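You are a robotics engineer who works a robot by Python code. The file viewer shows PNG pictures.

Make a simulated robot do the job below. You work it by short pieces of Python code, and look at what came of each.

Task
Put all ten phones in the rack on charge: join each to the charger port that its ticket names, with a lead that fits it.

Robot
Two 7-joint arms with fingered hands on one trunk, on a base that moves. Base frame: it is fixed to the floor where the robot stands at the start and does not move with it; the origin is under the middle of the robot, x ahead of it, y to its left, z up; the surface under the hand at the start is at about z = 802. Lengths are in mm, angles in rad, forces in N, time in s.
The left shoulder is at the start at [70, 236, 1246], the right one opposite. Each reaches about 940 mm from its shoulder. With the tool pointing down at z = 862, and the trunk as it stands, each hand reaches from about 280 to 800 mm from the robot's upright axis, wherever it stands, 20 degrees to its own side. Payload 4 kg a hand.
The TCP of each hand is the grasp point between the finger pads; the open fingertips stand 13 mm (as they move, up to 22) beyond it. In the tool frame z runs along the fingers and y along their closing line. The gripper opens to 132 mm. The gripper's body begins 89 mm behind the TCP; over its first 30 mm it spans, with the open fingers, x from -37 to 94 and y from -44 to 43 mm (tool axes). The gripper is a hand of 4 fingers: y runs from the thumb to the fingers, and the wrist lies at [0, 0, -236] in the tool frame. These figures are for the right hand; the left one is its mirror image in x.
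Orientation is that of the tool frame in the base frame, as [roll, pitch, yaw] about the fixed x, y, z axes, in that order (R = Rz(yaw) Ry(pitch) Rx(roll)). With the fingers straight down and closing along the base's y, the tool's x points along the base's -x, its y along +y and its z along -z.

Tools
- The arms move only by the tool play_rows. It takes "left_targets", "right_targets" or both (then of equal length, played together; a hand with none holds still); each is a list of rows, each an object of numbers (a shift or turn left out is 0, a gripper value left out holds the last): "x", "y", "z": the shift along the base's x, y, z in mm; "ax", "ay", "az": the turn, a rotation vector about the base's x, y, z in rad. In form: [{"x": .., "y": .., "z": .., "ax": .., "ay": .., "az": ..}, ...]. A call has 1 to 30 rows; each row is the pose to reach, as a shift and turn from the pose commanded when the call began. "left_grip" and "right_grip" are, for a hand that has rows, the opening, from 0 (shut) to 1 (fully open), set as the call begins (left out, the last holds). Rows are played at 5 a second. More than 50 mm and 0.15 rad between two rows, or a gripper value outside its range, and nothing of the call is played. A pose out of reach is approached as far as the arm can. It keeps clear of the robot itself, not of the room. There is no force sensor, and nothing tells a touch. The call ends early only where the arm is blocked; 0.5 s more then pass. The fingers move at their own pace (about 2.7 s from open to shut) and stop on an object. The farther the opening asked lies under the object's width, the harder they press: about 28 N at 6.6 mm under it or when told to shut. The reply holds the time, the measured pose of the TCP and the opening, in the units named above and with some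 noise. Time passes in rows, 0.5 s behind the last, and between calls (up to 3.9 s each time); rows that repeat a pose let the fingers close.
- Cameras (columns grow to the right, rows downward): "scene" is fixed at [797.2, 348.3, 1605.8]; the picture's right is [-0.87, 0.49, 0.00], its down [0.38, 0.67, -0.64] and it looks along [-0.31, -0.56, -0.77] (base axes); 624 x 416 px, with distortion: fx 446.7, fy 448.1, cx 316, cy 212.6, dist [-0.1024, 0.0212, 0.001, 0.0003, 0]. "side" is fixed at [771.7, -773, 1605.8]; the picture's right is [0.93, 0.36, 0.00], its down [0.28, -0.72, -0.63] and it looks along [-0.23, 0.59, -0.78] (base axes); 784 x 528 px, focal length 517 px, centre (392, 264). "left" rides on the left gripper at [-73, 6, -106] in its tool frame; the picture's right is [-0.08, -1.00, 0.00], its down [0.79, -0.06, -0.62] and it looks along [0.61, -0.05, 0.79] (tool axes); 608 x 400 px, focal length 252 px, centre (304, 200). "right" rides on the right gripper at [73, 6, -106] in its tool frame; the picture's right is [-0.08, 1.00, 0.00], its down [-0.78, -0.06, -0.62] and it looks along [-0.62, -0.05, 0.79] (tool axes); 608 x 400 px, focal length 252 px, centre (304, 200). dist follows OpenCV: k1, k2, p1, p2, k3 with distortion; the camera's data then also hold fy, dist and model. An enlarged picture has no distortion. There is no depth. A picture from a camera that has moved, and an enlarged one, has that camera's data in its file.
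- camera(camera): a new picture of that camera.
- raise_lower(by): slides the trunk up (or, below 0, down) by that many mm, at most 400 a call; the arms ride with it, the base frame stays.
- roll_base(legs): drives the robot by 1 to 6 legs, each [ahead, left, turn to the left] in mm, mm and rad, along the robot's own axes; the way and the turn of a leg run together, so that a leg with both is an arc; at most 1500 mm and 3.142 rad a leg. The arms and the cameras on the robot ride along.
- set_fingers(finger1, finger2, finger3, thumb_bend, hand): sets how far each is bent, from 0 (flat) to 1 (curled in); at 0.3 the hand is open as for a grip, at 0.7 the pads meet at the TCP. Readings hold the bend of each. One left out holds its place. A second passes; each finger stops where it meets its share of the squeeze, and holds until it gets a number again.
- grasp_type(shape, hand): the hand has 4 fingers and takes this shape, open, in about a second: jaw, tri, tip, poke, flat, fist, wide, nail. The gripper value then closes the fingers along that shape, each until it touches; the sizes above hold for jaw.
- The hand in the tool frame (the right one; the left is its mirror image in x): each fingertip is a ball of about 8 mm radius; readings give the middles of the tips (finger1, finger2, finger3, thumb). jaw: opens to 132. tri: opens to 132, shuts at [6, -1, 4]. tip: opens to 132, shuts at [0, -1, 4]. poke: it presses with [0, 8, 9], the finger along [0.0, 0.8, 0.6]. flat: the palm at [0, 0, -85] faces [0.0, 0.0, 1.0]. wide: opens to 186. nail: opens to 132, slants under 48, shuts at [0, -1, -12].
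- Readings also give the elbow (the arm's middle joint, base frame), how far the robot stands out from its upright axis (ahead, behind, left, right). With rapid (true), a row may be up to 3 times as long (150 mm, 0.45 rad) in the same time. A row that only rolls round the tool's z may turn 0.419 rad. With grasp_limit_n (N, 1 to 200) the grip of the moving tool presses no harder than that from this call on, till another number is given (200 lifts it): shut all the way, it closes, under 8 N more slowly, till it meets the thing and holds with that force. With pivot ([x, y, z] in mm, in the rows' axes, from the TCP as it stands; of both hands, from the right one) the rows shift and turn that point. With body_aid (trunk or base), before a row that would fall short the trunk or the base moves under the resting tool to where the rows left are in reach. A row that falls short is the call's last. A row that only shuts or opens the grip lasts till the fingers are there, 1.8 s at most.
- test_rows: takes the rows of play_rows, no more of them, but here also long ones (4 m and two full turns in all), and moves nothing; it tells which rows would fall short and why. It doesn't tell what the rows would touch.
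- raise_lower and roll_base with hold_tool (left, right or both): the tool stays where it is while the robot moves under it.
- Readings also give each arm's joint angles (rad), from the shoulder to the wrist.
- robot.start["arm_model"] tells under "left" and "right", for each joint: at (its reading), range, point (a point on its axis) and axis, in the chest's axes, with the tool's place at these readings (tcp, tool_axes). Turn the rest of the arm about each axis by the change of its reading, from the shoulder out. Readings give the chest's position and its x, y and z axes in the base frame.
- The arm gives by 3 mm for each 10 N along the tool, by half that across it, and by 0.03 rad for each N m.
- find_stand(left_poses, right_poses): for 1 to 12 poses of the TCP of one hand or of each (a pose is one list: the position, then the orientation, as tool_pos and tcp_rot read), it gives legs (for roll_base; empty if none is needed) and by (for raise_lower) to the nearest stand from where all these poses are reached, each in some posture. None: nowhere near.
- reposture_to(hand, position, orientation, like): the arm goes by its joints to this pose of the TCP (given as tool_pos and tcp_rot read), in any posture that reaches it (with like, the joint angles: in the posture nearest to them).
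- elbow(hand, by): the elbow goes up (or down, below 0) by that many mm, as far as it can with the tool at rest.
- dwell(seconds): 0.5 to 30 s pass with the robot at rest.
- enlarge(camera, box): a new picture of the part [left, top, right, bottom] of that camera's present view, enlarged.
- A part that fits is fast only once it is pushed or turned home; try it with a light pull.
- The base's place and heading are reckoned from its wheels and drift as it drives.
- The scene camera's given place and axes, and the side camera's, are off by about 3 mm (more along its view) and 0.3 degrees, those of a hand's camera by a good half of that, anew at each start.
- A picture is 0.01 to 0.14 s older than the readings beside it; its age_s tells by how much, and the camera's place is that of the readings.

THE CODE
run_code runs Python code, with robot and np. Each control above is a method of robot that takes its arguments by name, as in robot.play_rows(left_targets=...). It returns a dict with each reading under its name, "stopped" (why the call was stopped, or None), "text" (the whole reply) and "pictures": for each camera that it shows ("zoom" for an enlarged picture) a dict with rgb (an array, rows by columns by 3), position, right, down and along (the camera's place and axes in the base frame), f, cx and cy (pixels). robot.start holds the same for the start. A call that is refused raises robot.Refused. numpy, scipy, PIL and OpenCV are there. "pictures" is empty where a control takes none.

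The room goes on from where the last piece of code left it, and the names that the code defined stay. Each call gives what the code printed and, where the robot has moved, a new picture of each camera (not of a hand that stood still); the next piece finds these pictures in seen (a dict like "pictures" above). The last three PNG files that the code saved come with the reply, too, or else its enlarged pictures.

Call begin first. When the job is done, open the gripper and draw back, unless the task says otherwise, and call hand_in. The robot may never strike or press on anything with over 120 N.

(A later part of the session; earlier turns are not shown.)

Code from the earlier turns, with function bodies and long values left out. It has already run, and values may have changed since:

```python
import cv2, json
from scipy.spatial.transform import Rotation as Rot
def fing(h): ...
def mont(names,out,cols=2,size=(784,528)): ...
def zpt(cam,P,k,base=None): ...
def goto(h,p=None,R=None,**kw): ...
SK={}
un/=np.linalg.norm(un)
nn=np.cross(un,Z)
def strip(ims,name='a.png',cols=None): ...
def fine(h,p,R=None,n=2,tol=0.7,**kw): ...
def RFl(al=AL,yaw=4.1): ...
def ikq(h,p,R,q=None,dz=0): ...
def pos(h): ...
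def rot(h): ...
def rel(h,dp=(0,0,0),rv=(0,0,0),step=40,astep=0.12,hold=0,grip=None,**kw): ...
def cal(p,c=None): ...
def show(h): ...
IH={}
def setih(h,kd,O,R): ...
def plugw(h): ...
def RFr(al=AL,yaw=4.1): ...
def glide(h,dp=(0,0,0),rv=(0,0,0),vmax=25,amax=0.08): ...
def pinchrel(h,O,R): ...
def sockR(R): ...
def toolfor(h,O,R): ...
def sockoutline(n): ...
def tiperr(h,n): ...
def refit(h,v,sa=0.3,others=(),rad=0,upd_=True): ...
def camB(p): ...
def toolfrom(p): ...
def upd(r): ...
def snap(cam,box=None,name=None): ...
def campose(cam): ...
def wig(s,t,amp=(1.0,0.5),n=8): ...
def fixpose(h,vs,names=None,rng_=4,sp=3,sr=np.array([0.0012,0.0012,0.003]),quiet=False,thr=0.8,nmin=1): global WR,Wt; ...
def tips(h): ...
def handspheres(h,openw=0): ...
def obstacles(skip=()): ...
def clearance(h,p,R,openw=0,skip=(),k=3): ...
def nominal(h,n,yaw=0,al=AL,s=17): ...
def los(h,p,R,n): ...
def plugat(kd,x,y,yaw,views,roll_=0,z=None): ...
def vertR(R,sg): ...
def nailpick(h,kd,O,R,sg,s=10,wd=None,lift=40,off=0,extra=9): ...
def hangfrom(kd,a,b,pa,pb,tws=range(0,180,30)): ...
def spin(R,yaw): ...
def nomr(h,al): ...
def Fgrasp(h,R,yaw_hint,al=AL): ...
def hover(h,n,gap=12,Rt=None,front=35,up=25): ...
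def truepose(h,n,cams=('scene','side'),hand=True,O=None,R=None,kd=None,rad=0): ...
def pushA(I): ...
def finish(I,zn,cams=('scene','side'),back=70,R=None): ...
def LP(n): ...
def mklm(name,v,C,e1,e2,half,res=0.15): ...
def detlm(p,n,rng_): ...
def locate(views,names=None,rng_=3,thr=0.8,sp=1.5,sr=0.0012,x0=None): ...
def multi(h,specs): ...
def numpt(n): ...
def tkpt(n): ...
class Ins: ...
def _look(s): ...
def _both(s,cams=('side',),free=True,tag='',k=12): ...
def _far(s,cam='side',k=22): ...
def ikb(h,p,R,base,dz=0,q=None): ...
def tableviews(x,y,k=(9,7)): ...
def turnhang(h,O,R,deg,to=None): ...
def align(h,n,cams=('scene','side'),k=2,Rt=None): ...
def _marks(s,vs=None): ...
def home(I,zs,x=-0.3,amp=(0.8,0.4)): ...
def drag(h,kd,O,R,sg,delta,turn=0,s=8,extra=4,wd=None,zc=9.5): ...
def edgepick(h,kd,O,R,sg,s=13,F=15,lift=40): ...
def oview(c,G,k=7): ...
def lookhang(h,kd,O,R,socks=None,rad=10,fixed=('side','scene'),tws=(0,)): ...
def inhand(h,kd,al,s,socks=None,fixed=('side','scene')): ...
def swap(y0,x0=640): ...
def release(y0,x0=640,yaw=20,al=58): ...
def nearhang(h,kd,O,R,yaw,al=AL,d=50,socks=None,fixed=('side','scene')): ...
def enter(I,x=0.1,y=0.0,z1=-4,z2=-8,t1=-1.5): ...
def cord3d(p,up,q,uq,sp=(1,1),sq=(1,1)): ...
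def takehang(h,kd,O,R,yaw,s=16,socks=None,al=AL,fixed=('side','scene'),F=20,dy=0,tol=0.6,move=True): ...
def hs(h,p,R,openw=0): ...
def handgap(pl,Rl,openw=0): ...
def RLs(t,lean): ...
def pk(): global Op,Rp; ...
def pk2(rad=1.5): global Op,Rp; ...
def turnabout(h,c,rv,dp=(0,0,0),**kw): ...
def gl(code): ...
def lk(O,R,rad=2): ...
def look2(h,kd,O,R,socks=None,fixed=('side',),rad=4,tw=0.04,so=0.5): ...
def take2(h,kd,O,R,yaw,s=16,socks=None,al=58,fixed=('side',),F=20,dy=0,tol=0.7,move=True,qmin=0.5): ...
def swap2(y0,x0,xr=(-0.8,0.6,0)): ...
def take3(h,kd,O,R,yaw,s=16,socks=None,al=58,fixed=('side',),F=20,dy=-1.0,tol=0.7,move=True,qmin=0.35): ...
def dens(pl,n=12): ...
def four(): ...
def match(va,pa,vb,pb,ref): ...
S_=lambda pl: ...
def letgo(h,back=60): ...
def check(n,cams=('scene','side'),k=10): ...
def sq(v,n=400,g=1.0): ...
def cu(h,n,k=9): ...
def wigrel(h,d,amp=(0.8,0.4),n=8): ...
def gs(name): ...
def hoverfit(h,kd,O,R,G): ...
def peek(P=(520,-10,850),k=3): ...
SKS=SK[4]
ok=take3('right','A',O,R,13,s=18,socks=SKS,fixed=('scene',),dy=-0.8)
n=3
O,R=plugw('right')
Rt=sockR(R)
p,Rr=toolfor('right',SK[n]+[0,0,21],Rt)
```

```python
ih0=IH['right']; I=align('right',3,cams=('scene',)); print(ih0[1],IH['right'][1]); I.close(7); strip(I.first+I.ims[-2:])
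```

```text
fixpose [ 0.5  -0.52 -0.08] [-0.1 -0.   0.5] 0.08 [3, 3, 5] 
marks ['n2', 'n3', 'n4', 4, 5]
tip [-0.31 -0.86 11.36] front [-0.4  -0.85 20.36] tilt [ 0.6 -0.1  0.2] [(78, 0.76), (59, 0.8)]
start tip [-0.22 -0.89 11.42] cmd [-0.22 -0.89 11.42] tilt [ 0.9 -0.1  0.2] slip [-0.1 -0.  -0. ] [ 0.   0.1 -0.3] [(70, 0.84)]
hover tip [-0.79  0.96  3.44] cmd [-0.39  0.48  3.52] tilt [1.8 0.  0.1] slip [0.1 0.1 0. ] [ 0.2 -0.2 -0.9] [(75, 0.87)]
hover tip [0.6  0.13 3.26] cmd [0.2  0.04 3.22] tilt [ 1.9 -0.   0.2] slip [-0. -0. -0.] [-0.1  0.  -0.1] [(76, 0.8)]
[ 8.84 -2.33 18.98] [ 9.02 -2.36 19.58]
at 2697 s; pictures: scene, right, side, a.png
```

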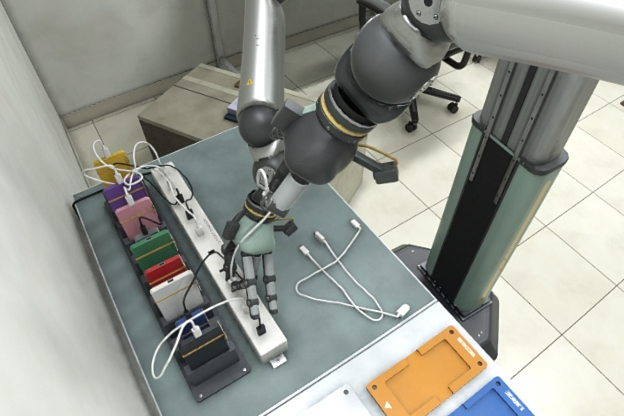

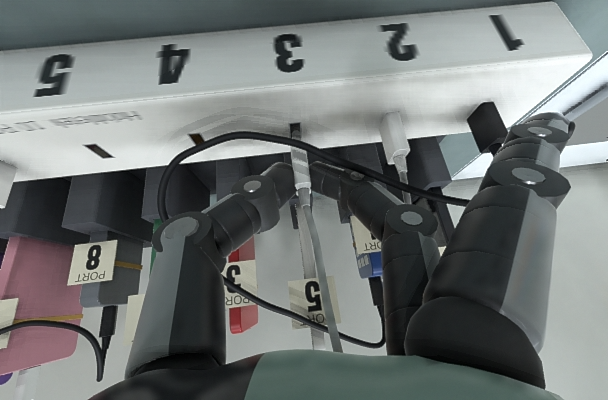

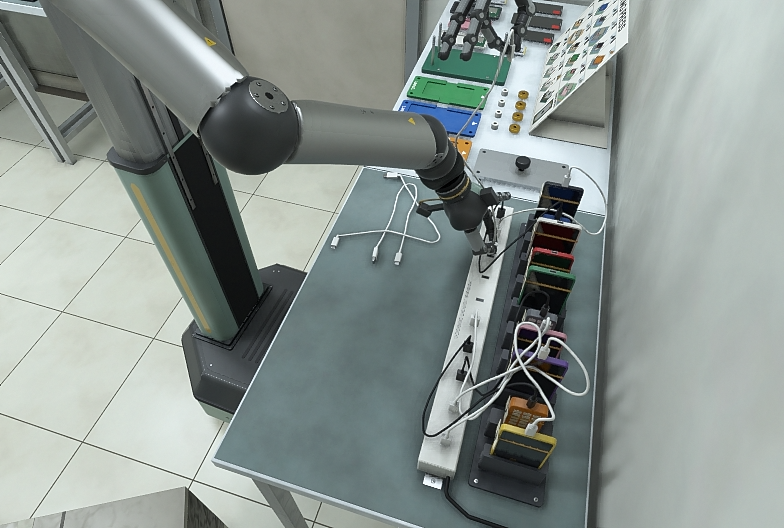

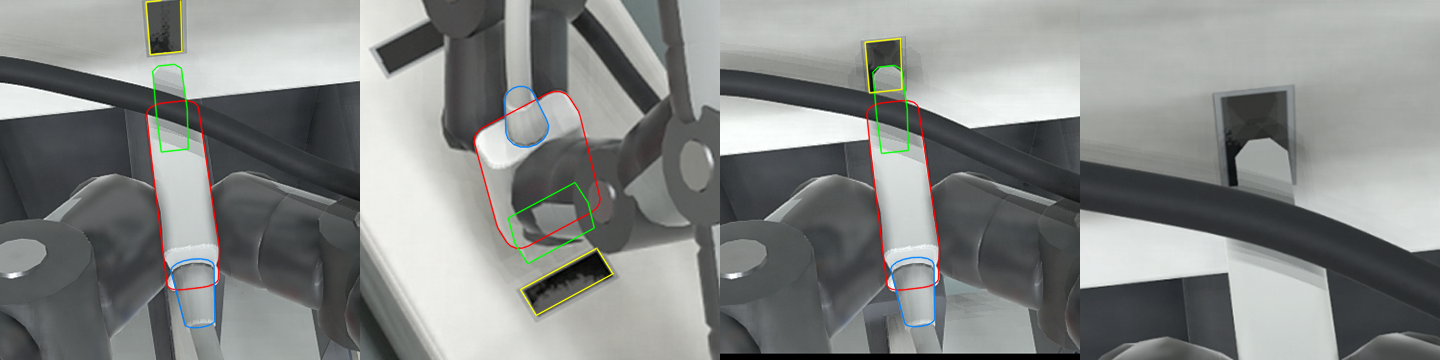

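```python
e=enter(I,x=-0.1)
```

```text
enter tip [ 0.77  0.03 -1.52] cmd [-0.1  0.  -4. ] tilt [1.7 0.1 0.4] slip [-0.8 -0.5  0.1] [-0.2  0.   0.4] [(77, 0.83)]
push tip [ 0.82  0.36 -3.33] cmd [-0.3  0.  -8. ] tilt [ 1.9 -1.1  0.6] slip [-0.4 -0.3 -0.1] [-0.1  1.2 -0.2] [(79, 0.76)]
at 2701 s; pictures: scene, right, side, a.png
```

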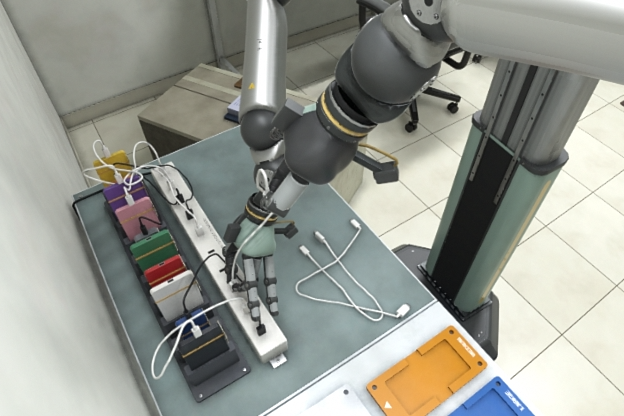

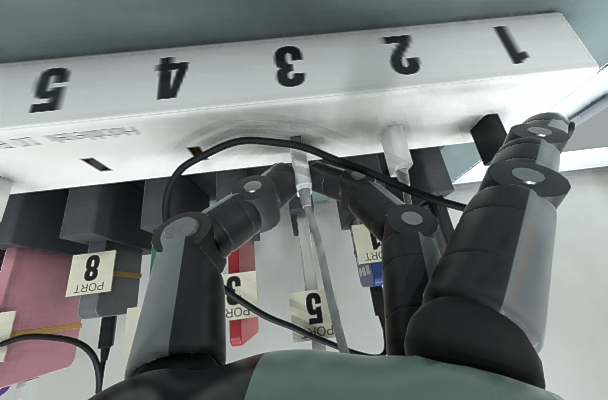

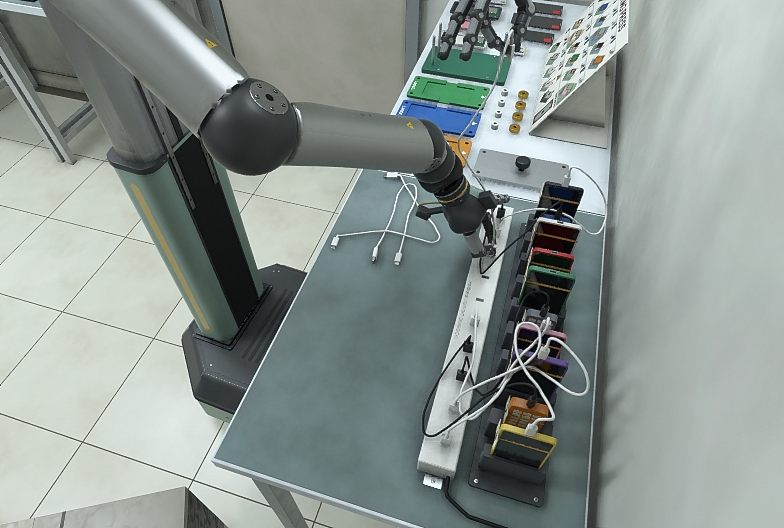

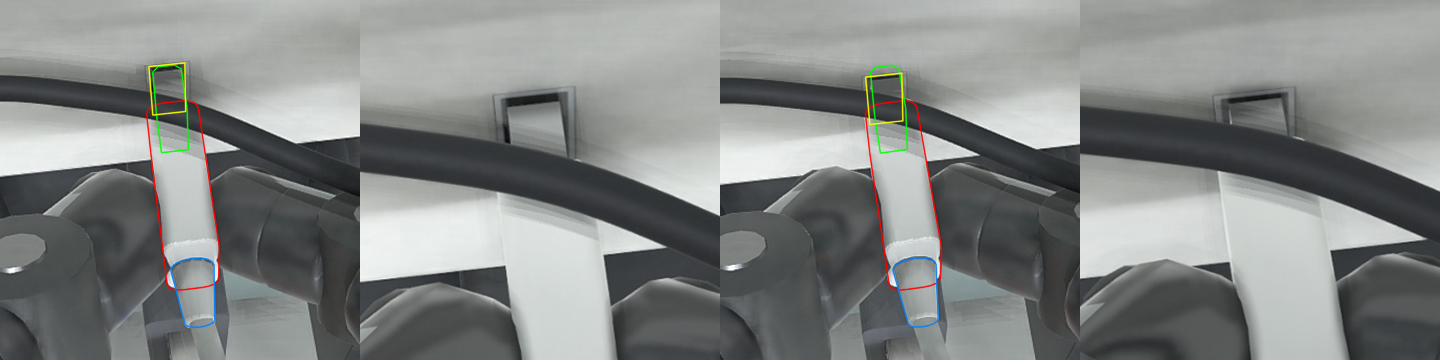

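```python
I.ims=[]; es=home(I,(-12,-15.5,-18),x=-0.4); strip(I.ims[1::2]+[I.ims[-2]]); fing('right')
```

```text
push tip [ 1.57  0.32 -4.76] cmd [ -0.4   0.  -12. ] tilt [ 2.2 -1.   0.9] slip [-0.3 -0.2  0.1] [-0.3  0.  -0.1] [(74, 0.66)]
push tip [  1.33   0.08 -10.  ] cmd [ -0.4   0.  -15.5] tilt [ 2.3 -1.1  0.1] slip [ 0.9  0.6 -0.1] [ 0.6  0.1 -0.1] [(74, 0.62)]
push tip [ 2.04  0.04 -9.87] cmd [ -0.4   0.  -18. ] tilt [ 2.4 -1.5 -0.3] slip [-0.6 -0.4 -0.1] [ 0.4  0.4 -0.1] [(76, 0.58)]
right fingers w 97.6 bend [0.03, 0.7, 0.0, 0.68] tips [[22.0, 99.2, -8.3], [-0.6, 8.9, 4.1], [-22.5, 102.8, -13.9], [0.6, -10.2, 2.1]] t 2707.1
at 2707 s; pictures: scene, right, side, a.png
```

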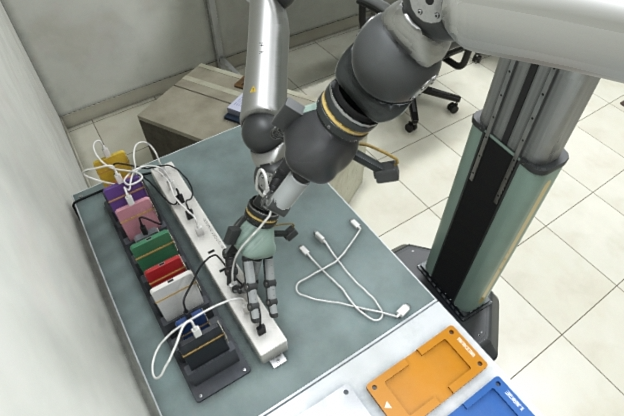

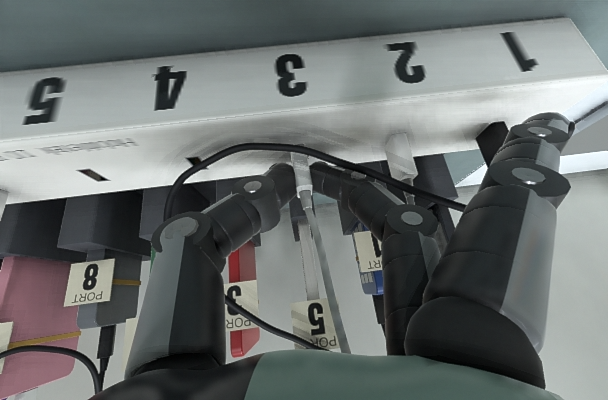

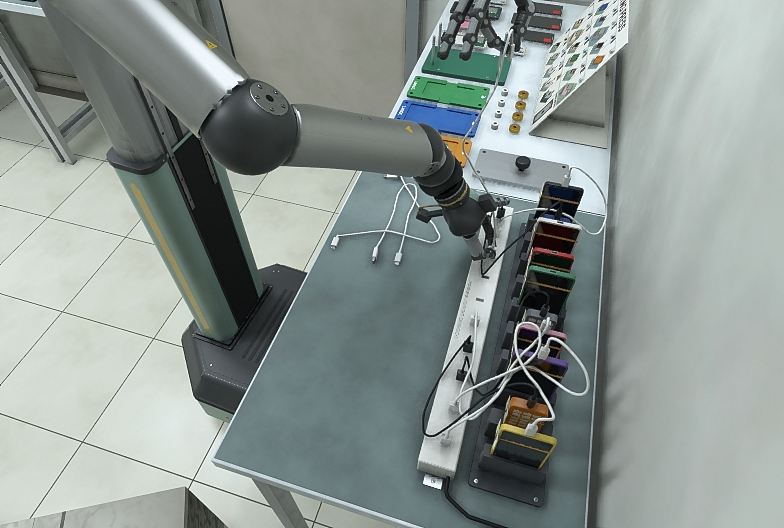

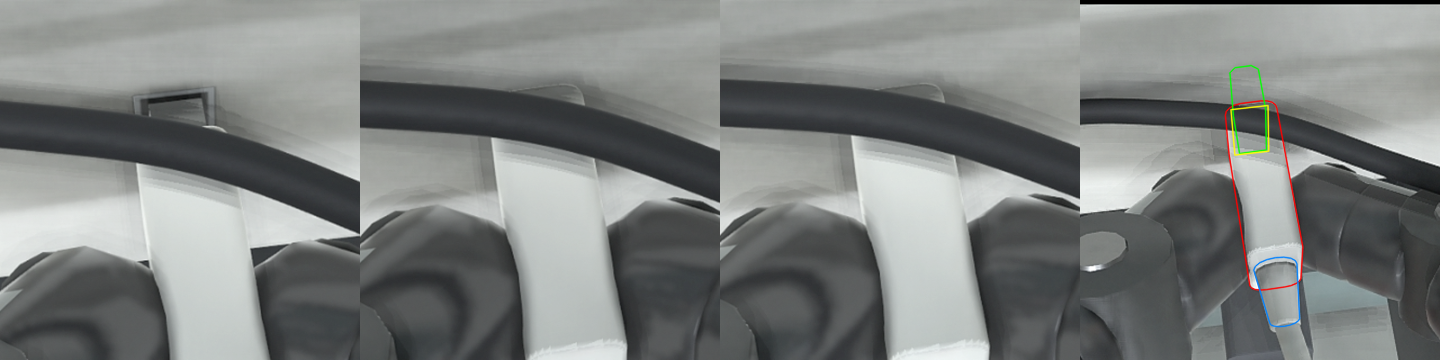

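```python
_letgo=letgo
def letgo(h,back=60):
    upd(robot.set_fingers(finger2=0.63,thumb_bend=0.62,hand=h)); fing(h)
    zt=rot(h)[:,2]; hz=zt*[1,1,0]; hz/=np.linalg.norm(hz)
    rel(h,-hz*14+[0,0,22],step=7); rel(h,-hz*16+[0,0,26],step=10); rel(h,-hz*(back-30)+[0,0,10],step=18)
O=finish(I,-10,cams=('scene','side')); show('right')
strip([I.ims[-1],cu('right',3),sq(zpt('right',SK[2]+[0,0,6],10),360,1.5),sq(zpt('right',SK[1]+[0,0,6],10),360,0.8)])
```

```text
light pull: hand rose 1.3
right fingers w 109.7 bend [0.03, 0.63, 0.0, 0.61] tips [[22.0, 99.2, -8.3], [0.2, 20.0, 5.5], [-23.3, 103.9, -13.9], [-0.3, -23.0, 3.0]] t 2712.6
tip [ 0.1   0.05 -9.53] front [ 0.03  0.05 -0.53] tilt [ 0.4 -0.   0.3] [(114, 0.65), (95, 0.53), (112, 0.64)]
right pos [ 649.5 -129.7  923.2] z [ 0.51  0.14 -0.85] x [-0.85 -0.07 -0.52] w 109.8 q [ 1.03  0.44 -1.74  1.65 -0.63 -0.89  0.67] elb [ 458. -466. 1291.] t 2717.1
at 2717 s; pictures: scene, right, side, a.png
```

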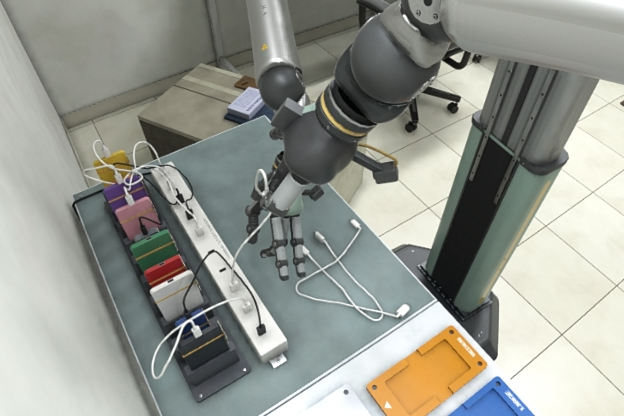

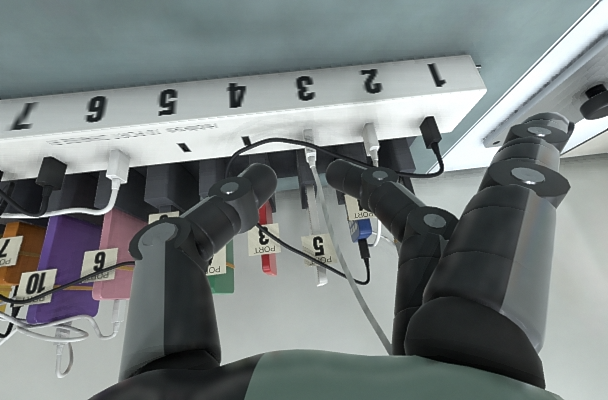

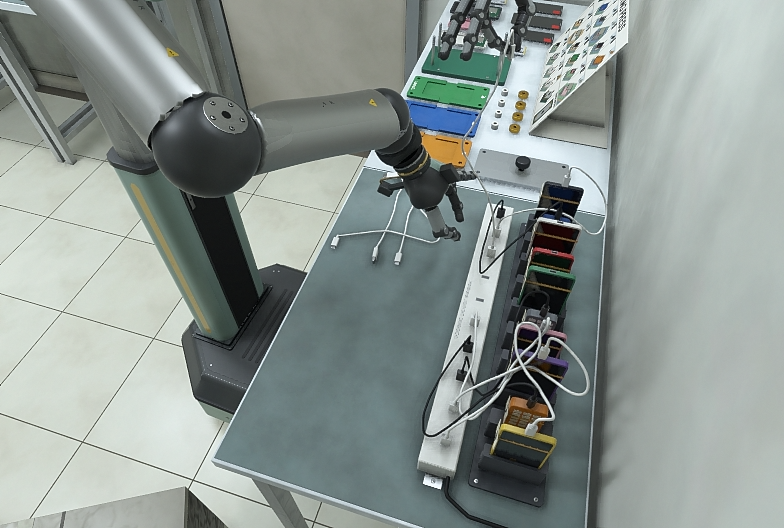

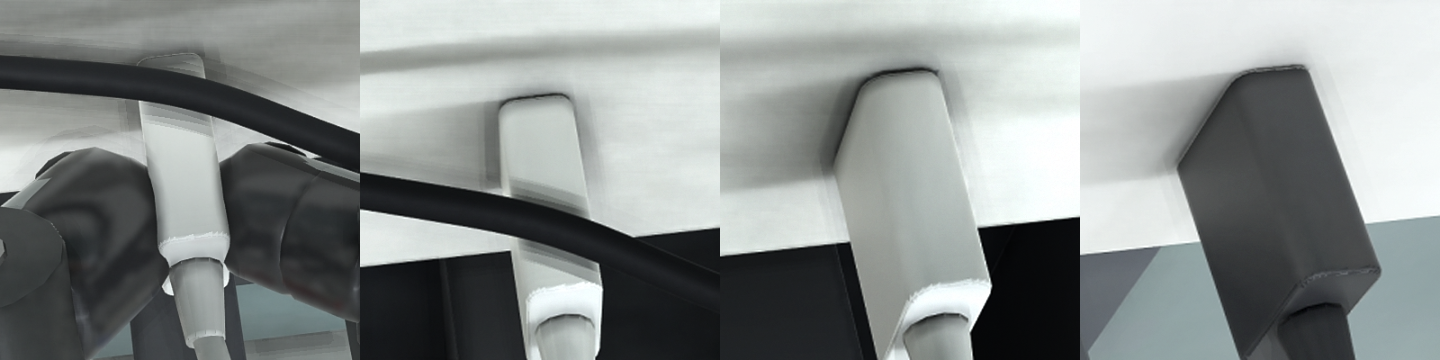

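```python
rel('right',(-60,-50,20),step=25)
goto('right',[520,-400,1000],RFr(58,30),step=35,astep=0.12,grip=0.3,grasp_limit_n=200)
n='red'; O,R=plugw('left'); Rt=sockR(R); p,Rr=toolfor('left',SK[n]+[0,0,18],Rt); print(p,ikq('left',p,Rr))
glide('left',p+[0,0,150]-50*nn+40*un-pos('left'),Rot.from_matrix(Rr@rot('left').T).as_rotvec(),vmax=20,amax=0.06)
glide('left',p+[0,0,70]-10*nn+10*un-pos('left'),vmax=15); show('left')
P=np.array([780,-130,980.]); va=cal(zpt('side',P,2.8)); vb=cal(zpt('scene',P,2.0)); mont([va,vb],'a.png')
```

```text
[ 820.56 -158.2   986.21] (array([ 1.08, -0.01, -1.35,  0.84, -0.76, -0.77,  0.4 ]), np.float64(0.0), 0.39, array([ 482.,   93., 1305.]))
left pos [ 808.9 -151.1 1056.5] z [ 0.52 -0.05 -0.85] x [0.85 0.04 0.52] w 101.7 q [ 1.47  0.03 -1.85  1.12 -0.95 -0.44  1.07] elb [ 523.  103. 1418.] t 2727.1
at 2727 s; pictures: scene, right, left, side, a.png
```

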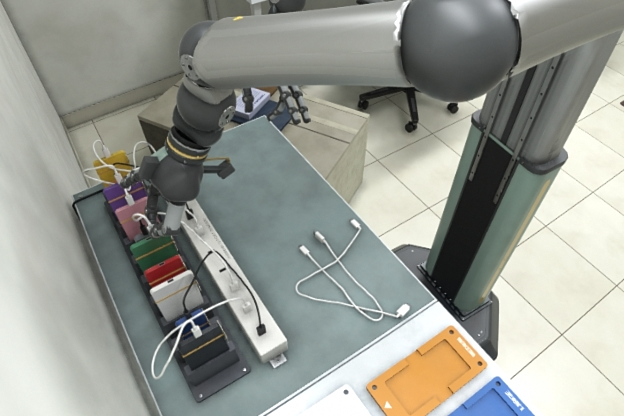

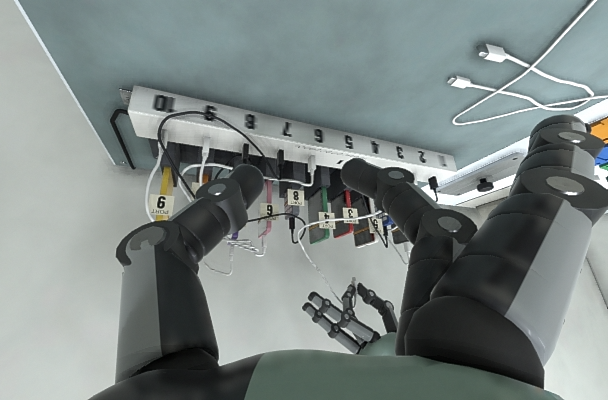

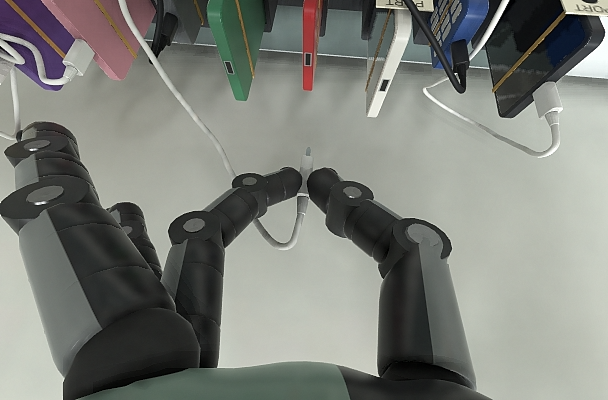

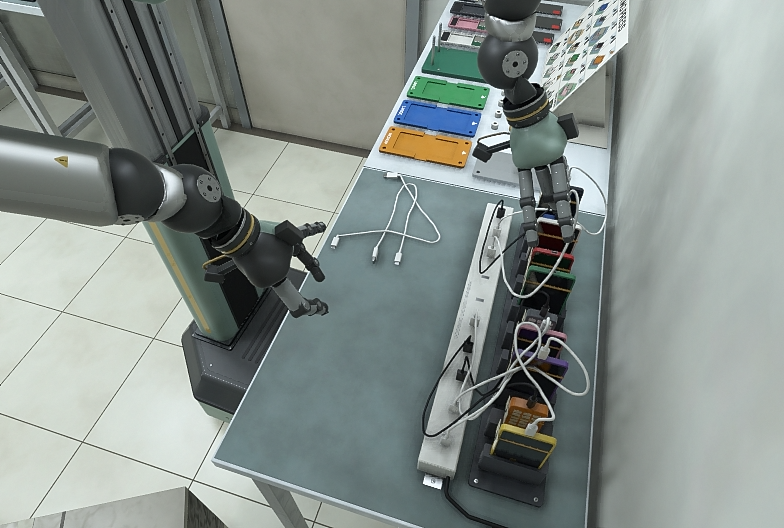

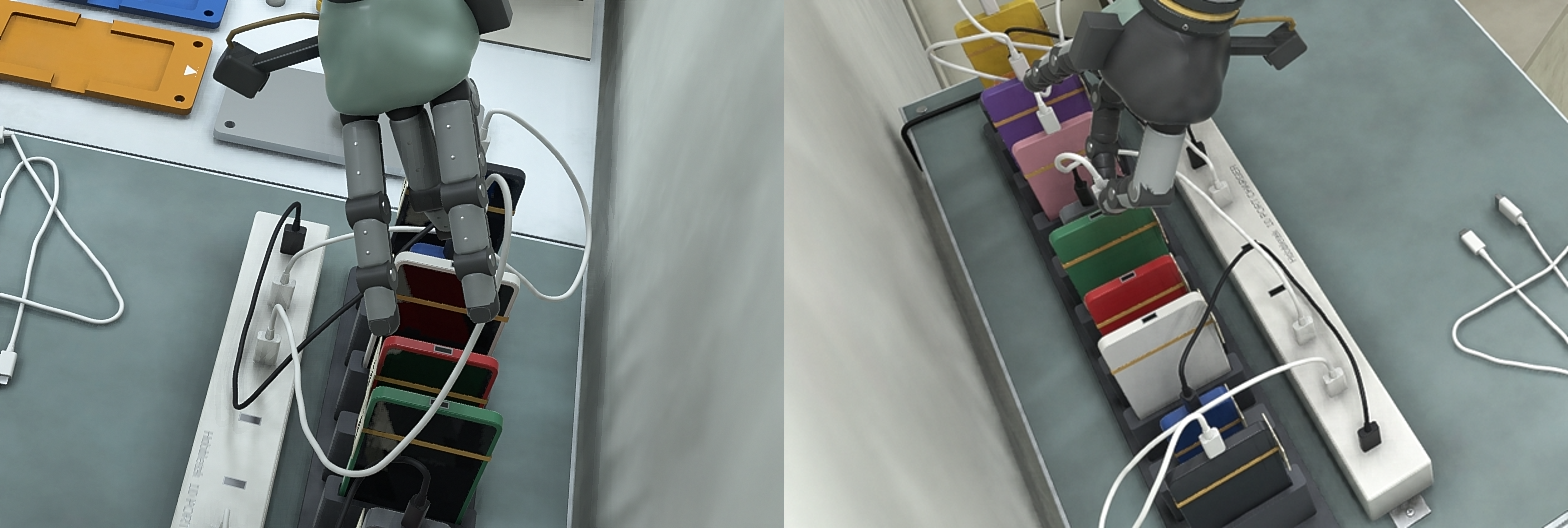

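```python
glide('left',p+[0,0,25]-pos('left'),vmax=12); r=fine('left',p,Rr,step=8); show('left')
P=np.array([780,-190,960.]); va=cal(zpt('side',P,3.2)); vb=cal(zpt('scene',P,2.6)); mont([va,vb],'a.png')
```

```text
left pos [ 821.9 -158.5  984.7] z [ 0.52 -0.05 -0.85] x [0.85 0.05 0.52] w 101.7 q [ 1.33 -0.07 -1.91  0.87 -0.8  -0.4   0.94] elb [ 510.   72. 1373.] t 2730.7
at 2731 s; pictures: scene, left, side, a.png
```

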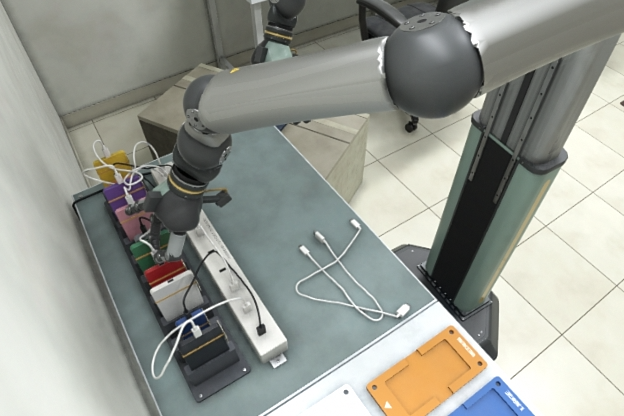

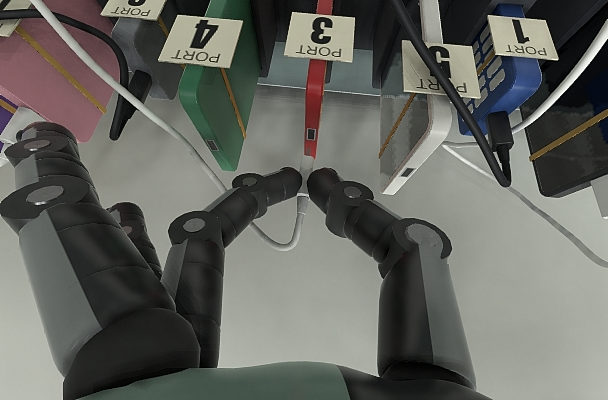

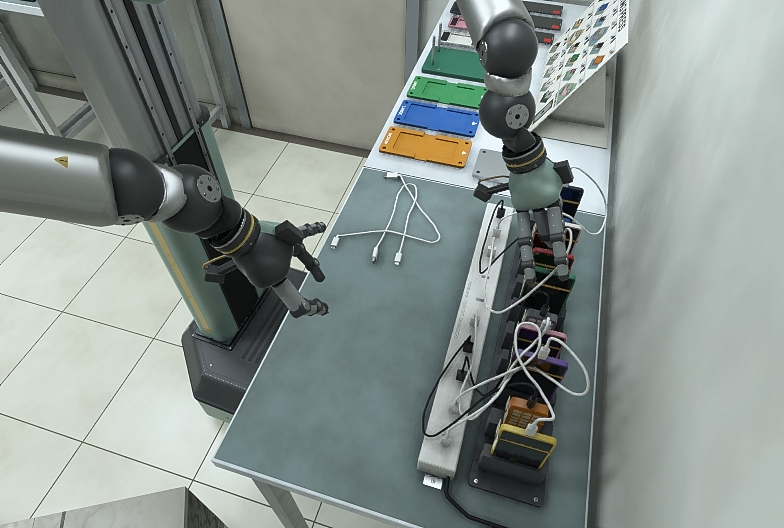

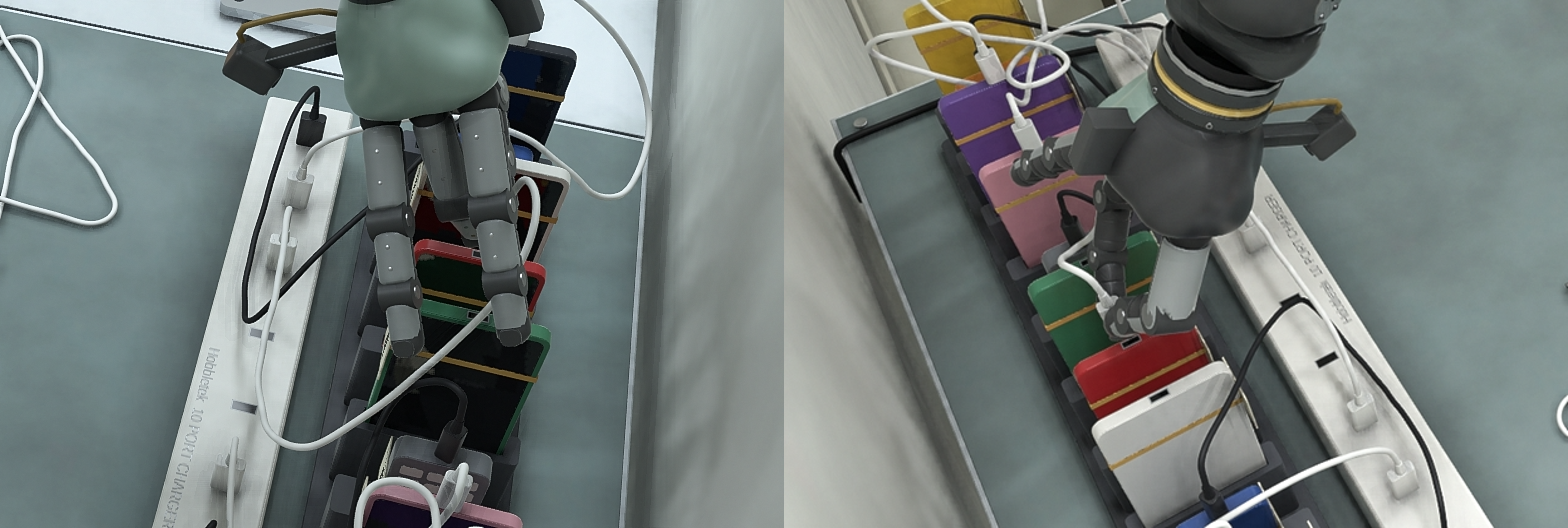

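```python
def gl(h,p,R=None,vmax=20,amax=0.07):
    rv=np.zeros(3) if R is None else Rot.from_matrix(R@rot(h).T).as_rotvec()
    r=glide(h,np.array(p,float)-pos(h),rv,vmax=vmax,amax=amax); e=np.linalg.norm(np.array(p)-pos(h))
    if e>8: print('SHORT',np.array(p)-pos(h))
    return e<8
NK=SK[3]+[0,0,35]
WP=[([800,-150,1090],4),([650,-120,1180],0),([510,-111,1150],-15),([505,-130,1145],-75),([600,-250,1170],-50),([720,-240,1130],-10)]
q=None
for w,yw in WP:
    q,e,m,el=ikq('left',w,RFl(58,yw),q); print(w,round(np.linalg.norm(w-NK)),q,e,m)
ims=[]
for w,yw in WP[:4]:
    if not gl('left',w,RFl(58,yw)): break
    ims.append(cv2.resize(snap('left',[154,60,454,360]),(360,360)))
strip(ims)
```

```text
[800, -150, 1090] 229 [ 1.43 -0.   -1.66  1.09 -1.17 -0.59  1.07] 0.0 0.3
[650, -120, 1180] 309 [ 1.95  0.09 -2.    1.92 -1.21 -0.31  1.81] 0.0 0.26
[510, -111, 1150] 342 [ 1.99  0.01 -2.04  2.37 -1.21 -0.52  2.05] 0.0 0.14
[505, -130, 1145] 342 [ 1.42  0.66 -1.58  2.27 -1.02 -0.29  0.18] 0.0 0.24
[600, -250, 1170] 343 [ 1.63  0.18 -1.69  1.87 -1.05 -0.38  0.74] 0.0 0.42
[720, -240, 1130] 282 [ 1.6  -0.1  -1.79  1.34 -1.18 -0.45  1.23] 0.0 0.29
Traceback (most recent call last):
  File "code346", line 14, in <module>
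    ims.append(cv2.resize(snap('left',[154,60,454,360]),(360,360)))
               ~~~~~~~~~~^^^^^^^^^^^^^^^^^^^^^^^^^^^^^^^^^^^^^^^^^
cv2.error: OpenCV(4.12.0) :-1: error: (-5:Bad argument) in function 'resize'
> Overload resolution failed:
>  - src is not a numpy array, neither a scalar
>  - Expected Ptr<cv::UMat> for argument 'src'
at 2733 s; pictures: scene, left, side, 3327_zoom.png
```

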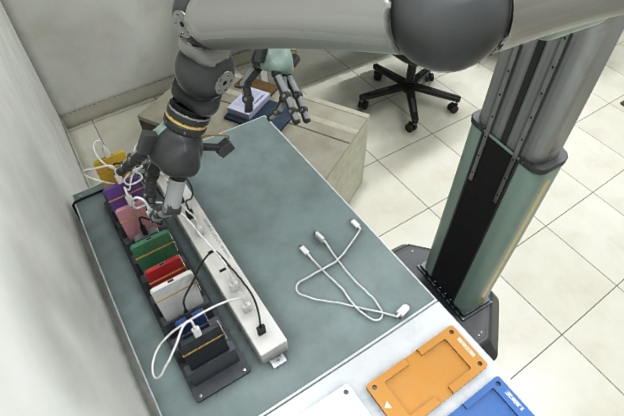

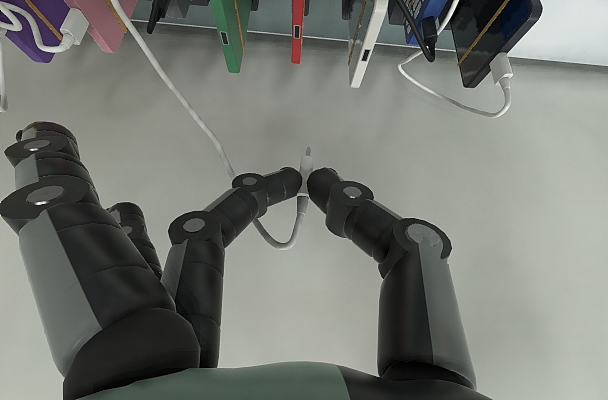

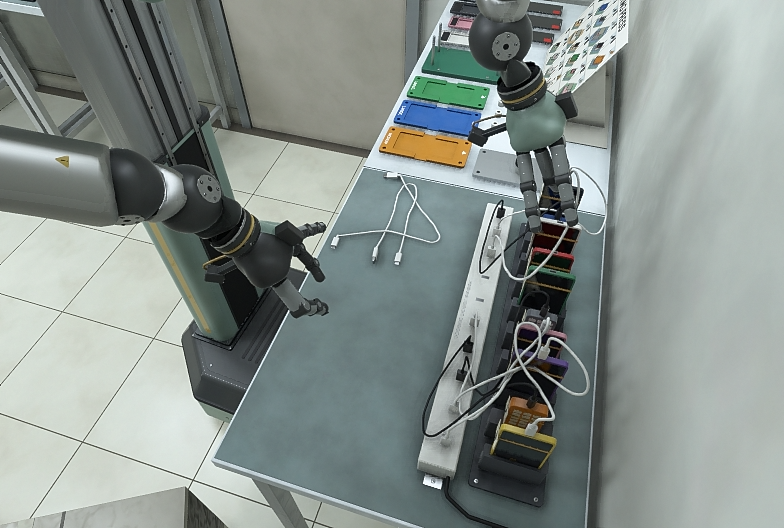

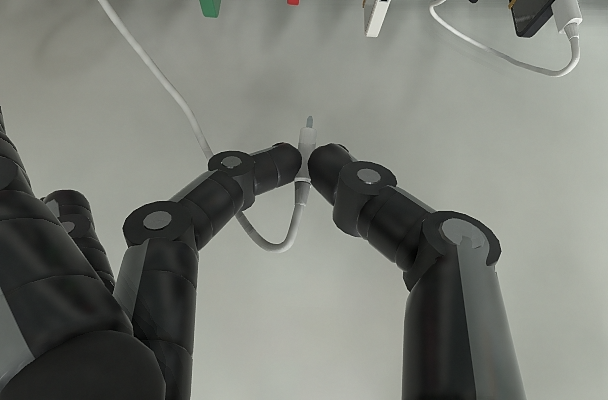

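```python
ims=[]
for w,yw in [([650,-120,1180],-5),([520,-115,1155],-35),([505,-130,1150],-80)]:
    if not gl('left',w,RFl(58,yw)): break
    ims.append(sq(snap('left',[104,0,504,400]),400))
strip(ims); show('left')
```

```text
left pos [ 507.  -129.7 1150.2] z [ 0.09 -0.52 -0.85] x [ 0.15 -0.83  0.53] w 101.7 q [ 1.77  0.6  -1.98  2.26 -0.69 -0.17  0.16] elb [ 478.  296. 1511.] t 2741.1
at 2741 s; pictures: scene, left, side, a.png
```

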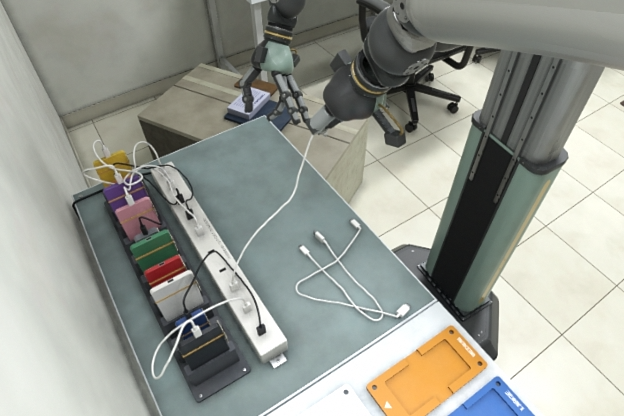

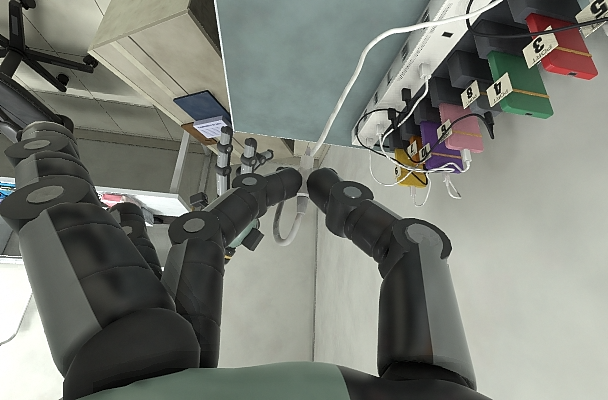

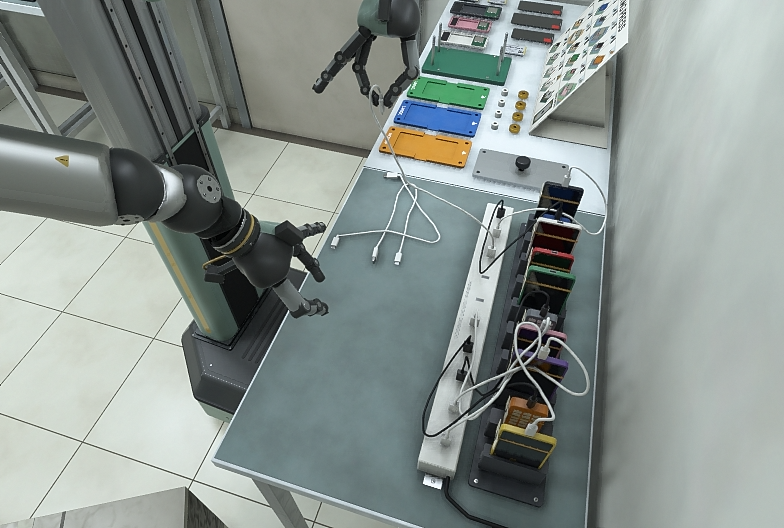

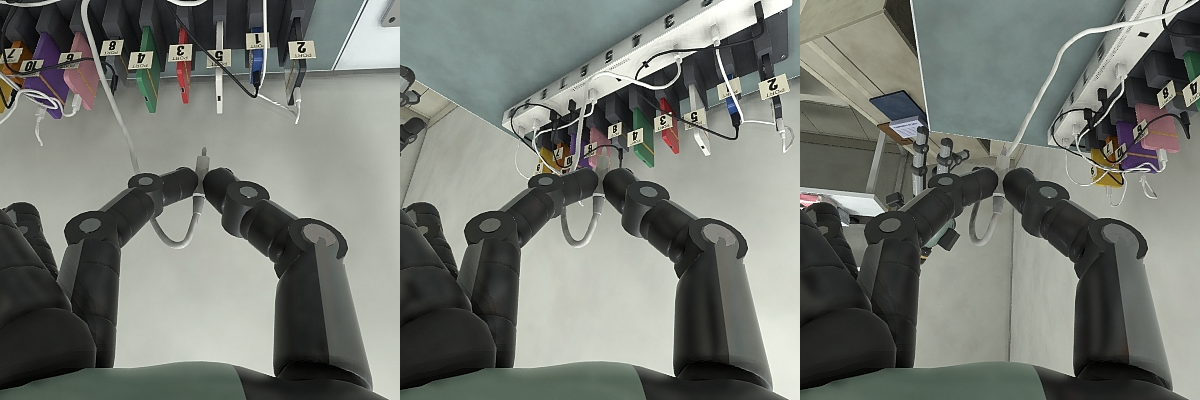

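```python
ims=[]
for w,yw in [([485,-135,1155],-85),([470,-140,1160],-95)]:
    if not gl('left',w,RFl(58,yw),vmax=8): break
    ims.append(sq(snap('left',[104,0,504,400]),400)); print(np.linalg.norm(pos('left')-NK))
ims.append(sq(zpt('side',[580,-125,1020],2.2),400))
strip(ims); show('left')
```

```text
361.8663384689388
376.7846412053337
left pos [ 469.7 -140.  1159.8] z [-0.05 -0.53 -0.85] x [-0.08 -0.84  0.53] w 101.7 q [ 1.79  0.58 -1.97  2.28 -0.68 -0.02 -0.03] elb [ 479.  290. 1521.] t 2744.6
at 2746 s; pictures: scene, left, side, a.png
```

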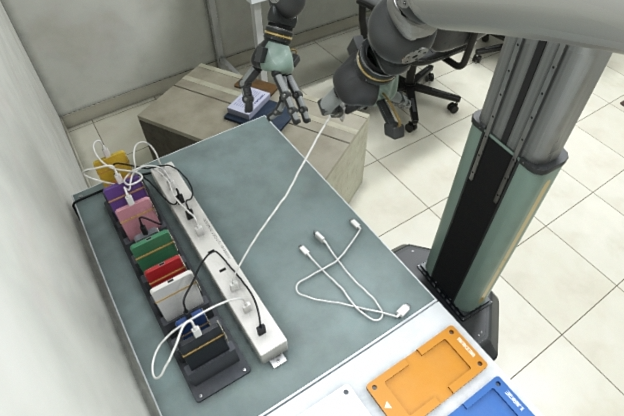

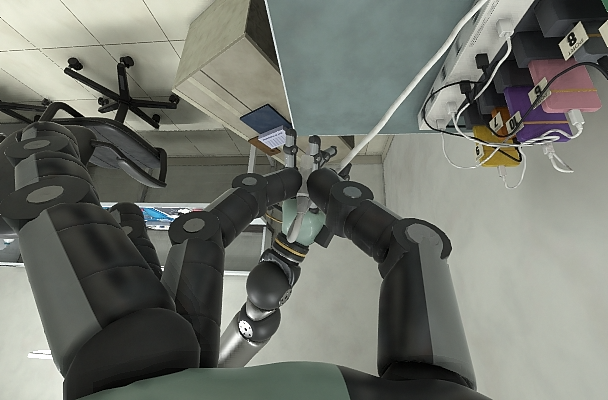

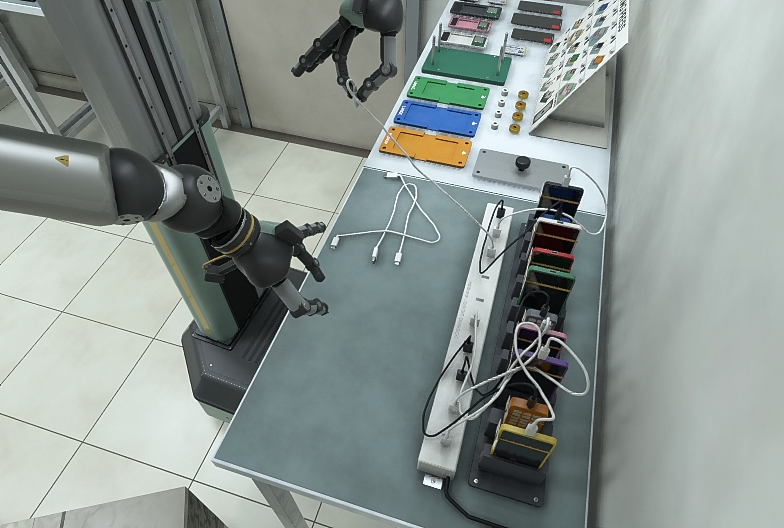

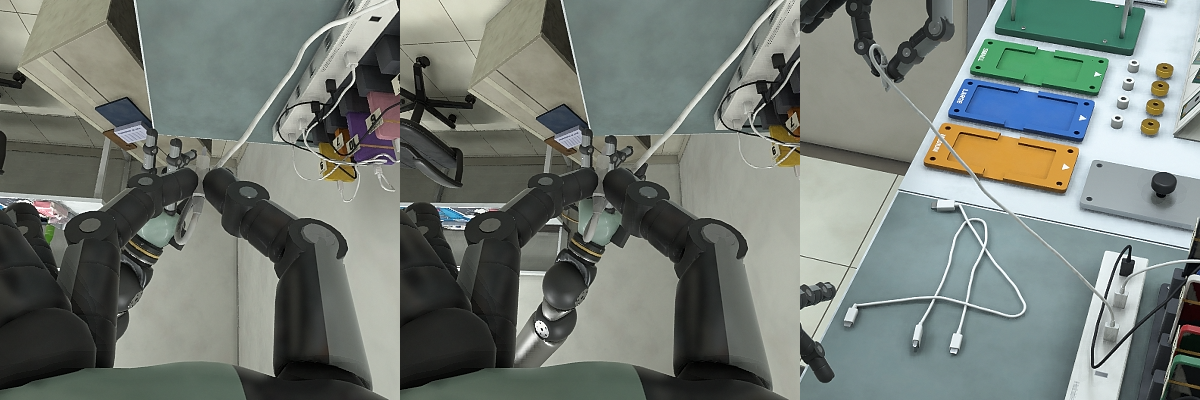

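```python
ims=[]
WP=[([500,-220,1150],-70),([570,-300,1150],-40),([670,-320,1150],-12),([760,-260,1100],0)]
q=None
for w,yw in WP:
    q,e,m,el=ikq('left',w,RFl(58,yw),q); print(w,round(np.linalg.norm(w-NK)),q,e,m)
goto('right',[470,-500,980],RFr(58,30),step=35)
for w,yw in WP:
    if not gl('left',w,RFl(58,yw),vmax=15): break
    ims.append(sq(snap('left',[104,0,504,400]),360))
strip(ims); show('left')
```

```text
[500, -220, 1150] 365 [ 1.5   0.33 -1.65  2.15 -1.02 -0.4   0.46] 0.0 0.37
[570, -300, 1150] 362 [ 1.65 -0.07 -1.76  1.78 -1.11 -0.47  1.09] 0.0 0.33
[670, -320, 1150] 345 [ 1.61 -0.31 -1.75  1.23 -1.27 -0.45  1.31] 0.0 0.09
[760, -260, 1100] 269 [ 1.05 -0.24 -1.01  0.95 -1.09 -1.23  0.49] 0.0 0.17
left pos [ 760.7 -258.8 1101.9] z [ 0.53 -0.   -0.85] x [ 0.85 -0.    0.53] w 101.7 q [ 1.59 -0.3  -1.94  0.99 -1.12 -0.33  1.31] elb [ 497.  -10. 1457.] t 2760.2
at 2760 s; pictures: scene, right, left, side, a.png
```

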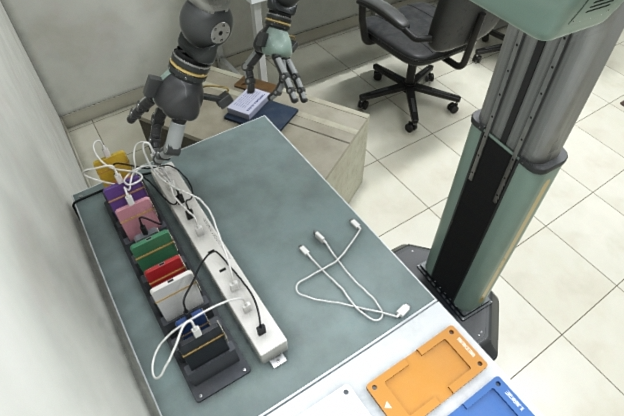

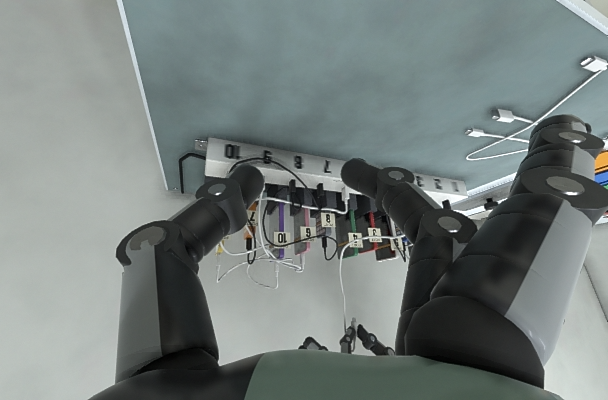

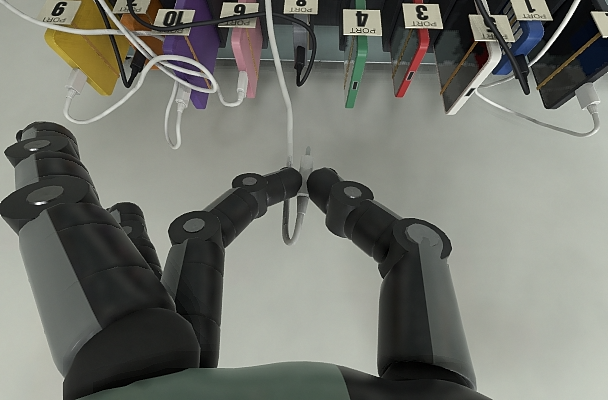

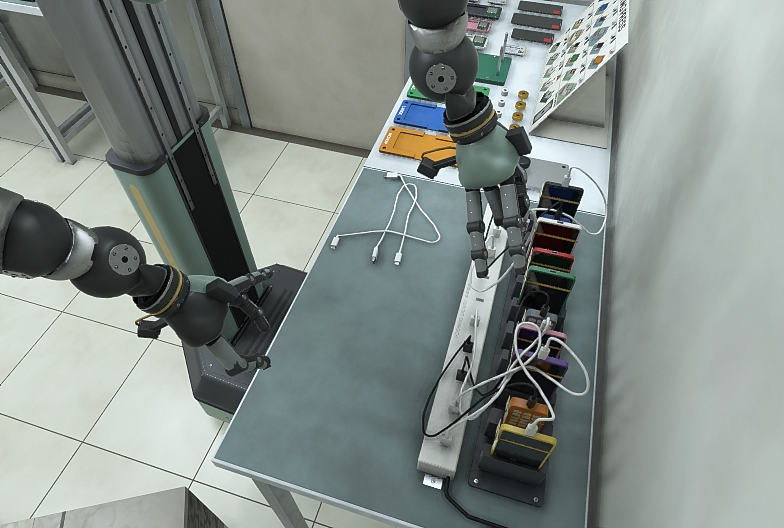

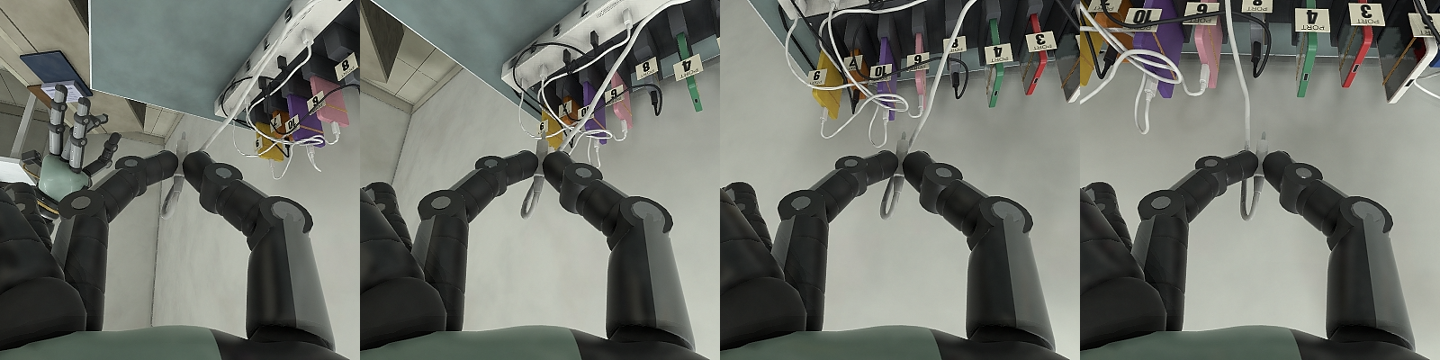

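```python
gl('left',[815,-215,1095],Rr,vmax=12)
P=np.array([780,-190,980.]); va=cal(zpt('side',P,3.0)); vb=cal(zpt('scene',P,2.2)); mont([va,vb],'a.png'); show('left')
```

```text
left pos [ 813.3 -217.6 1093.4] z [ 0.52 -0.06 -0.85] x [0.85 0.05 0.52] w 101.7 q [ 1.58 -0.19 -1.98  0.94 -0.97 -0.24  1.2 ] elb [ 517.   26. 1453.] t 2761.9
at 2762 s; pictures: scene, left, side, a.png
```

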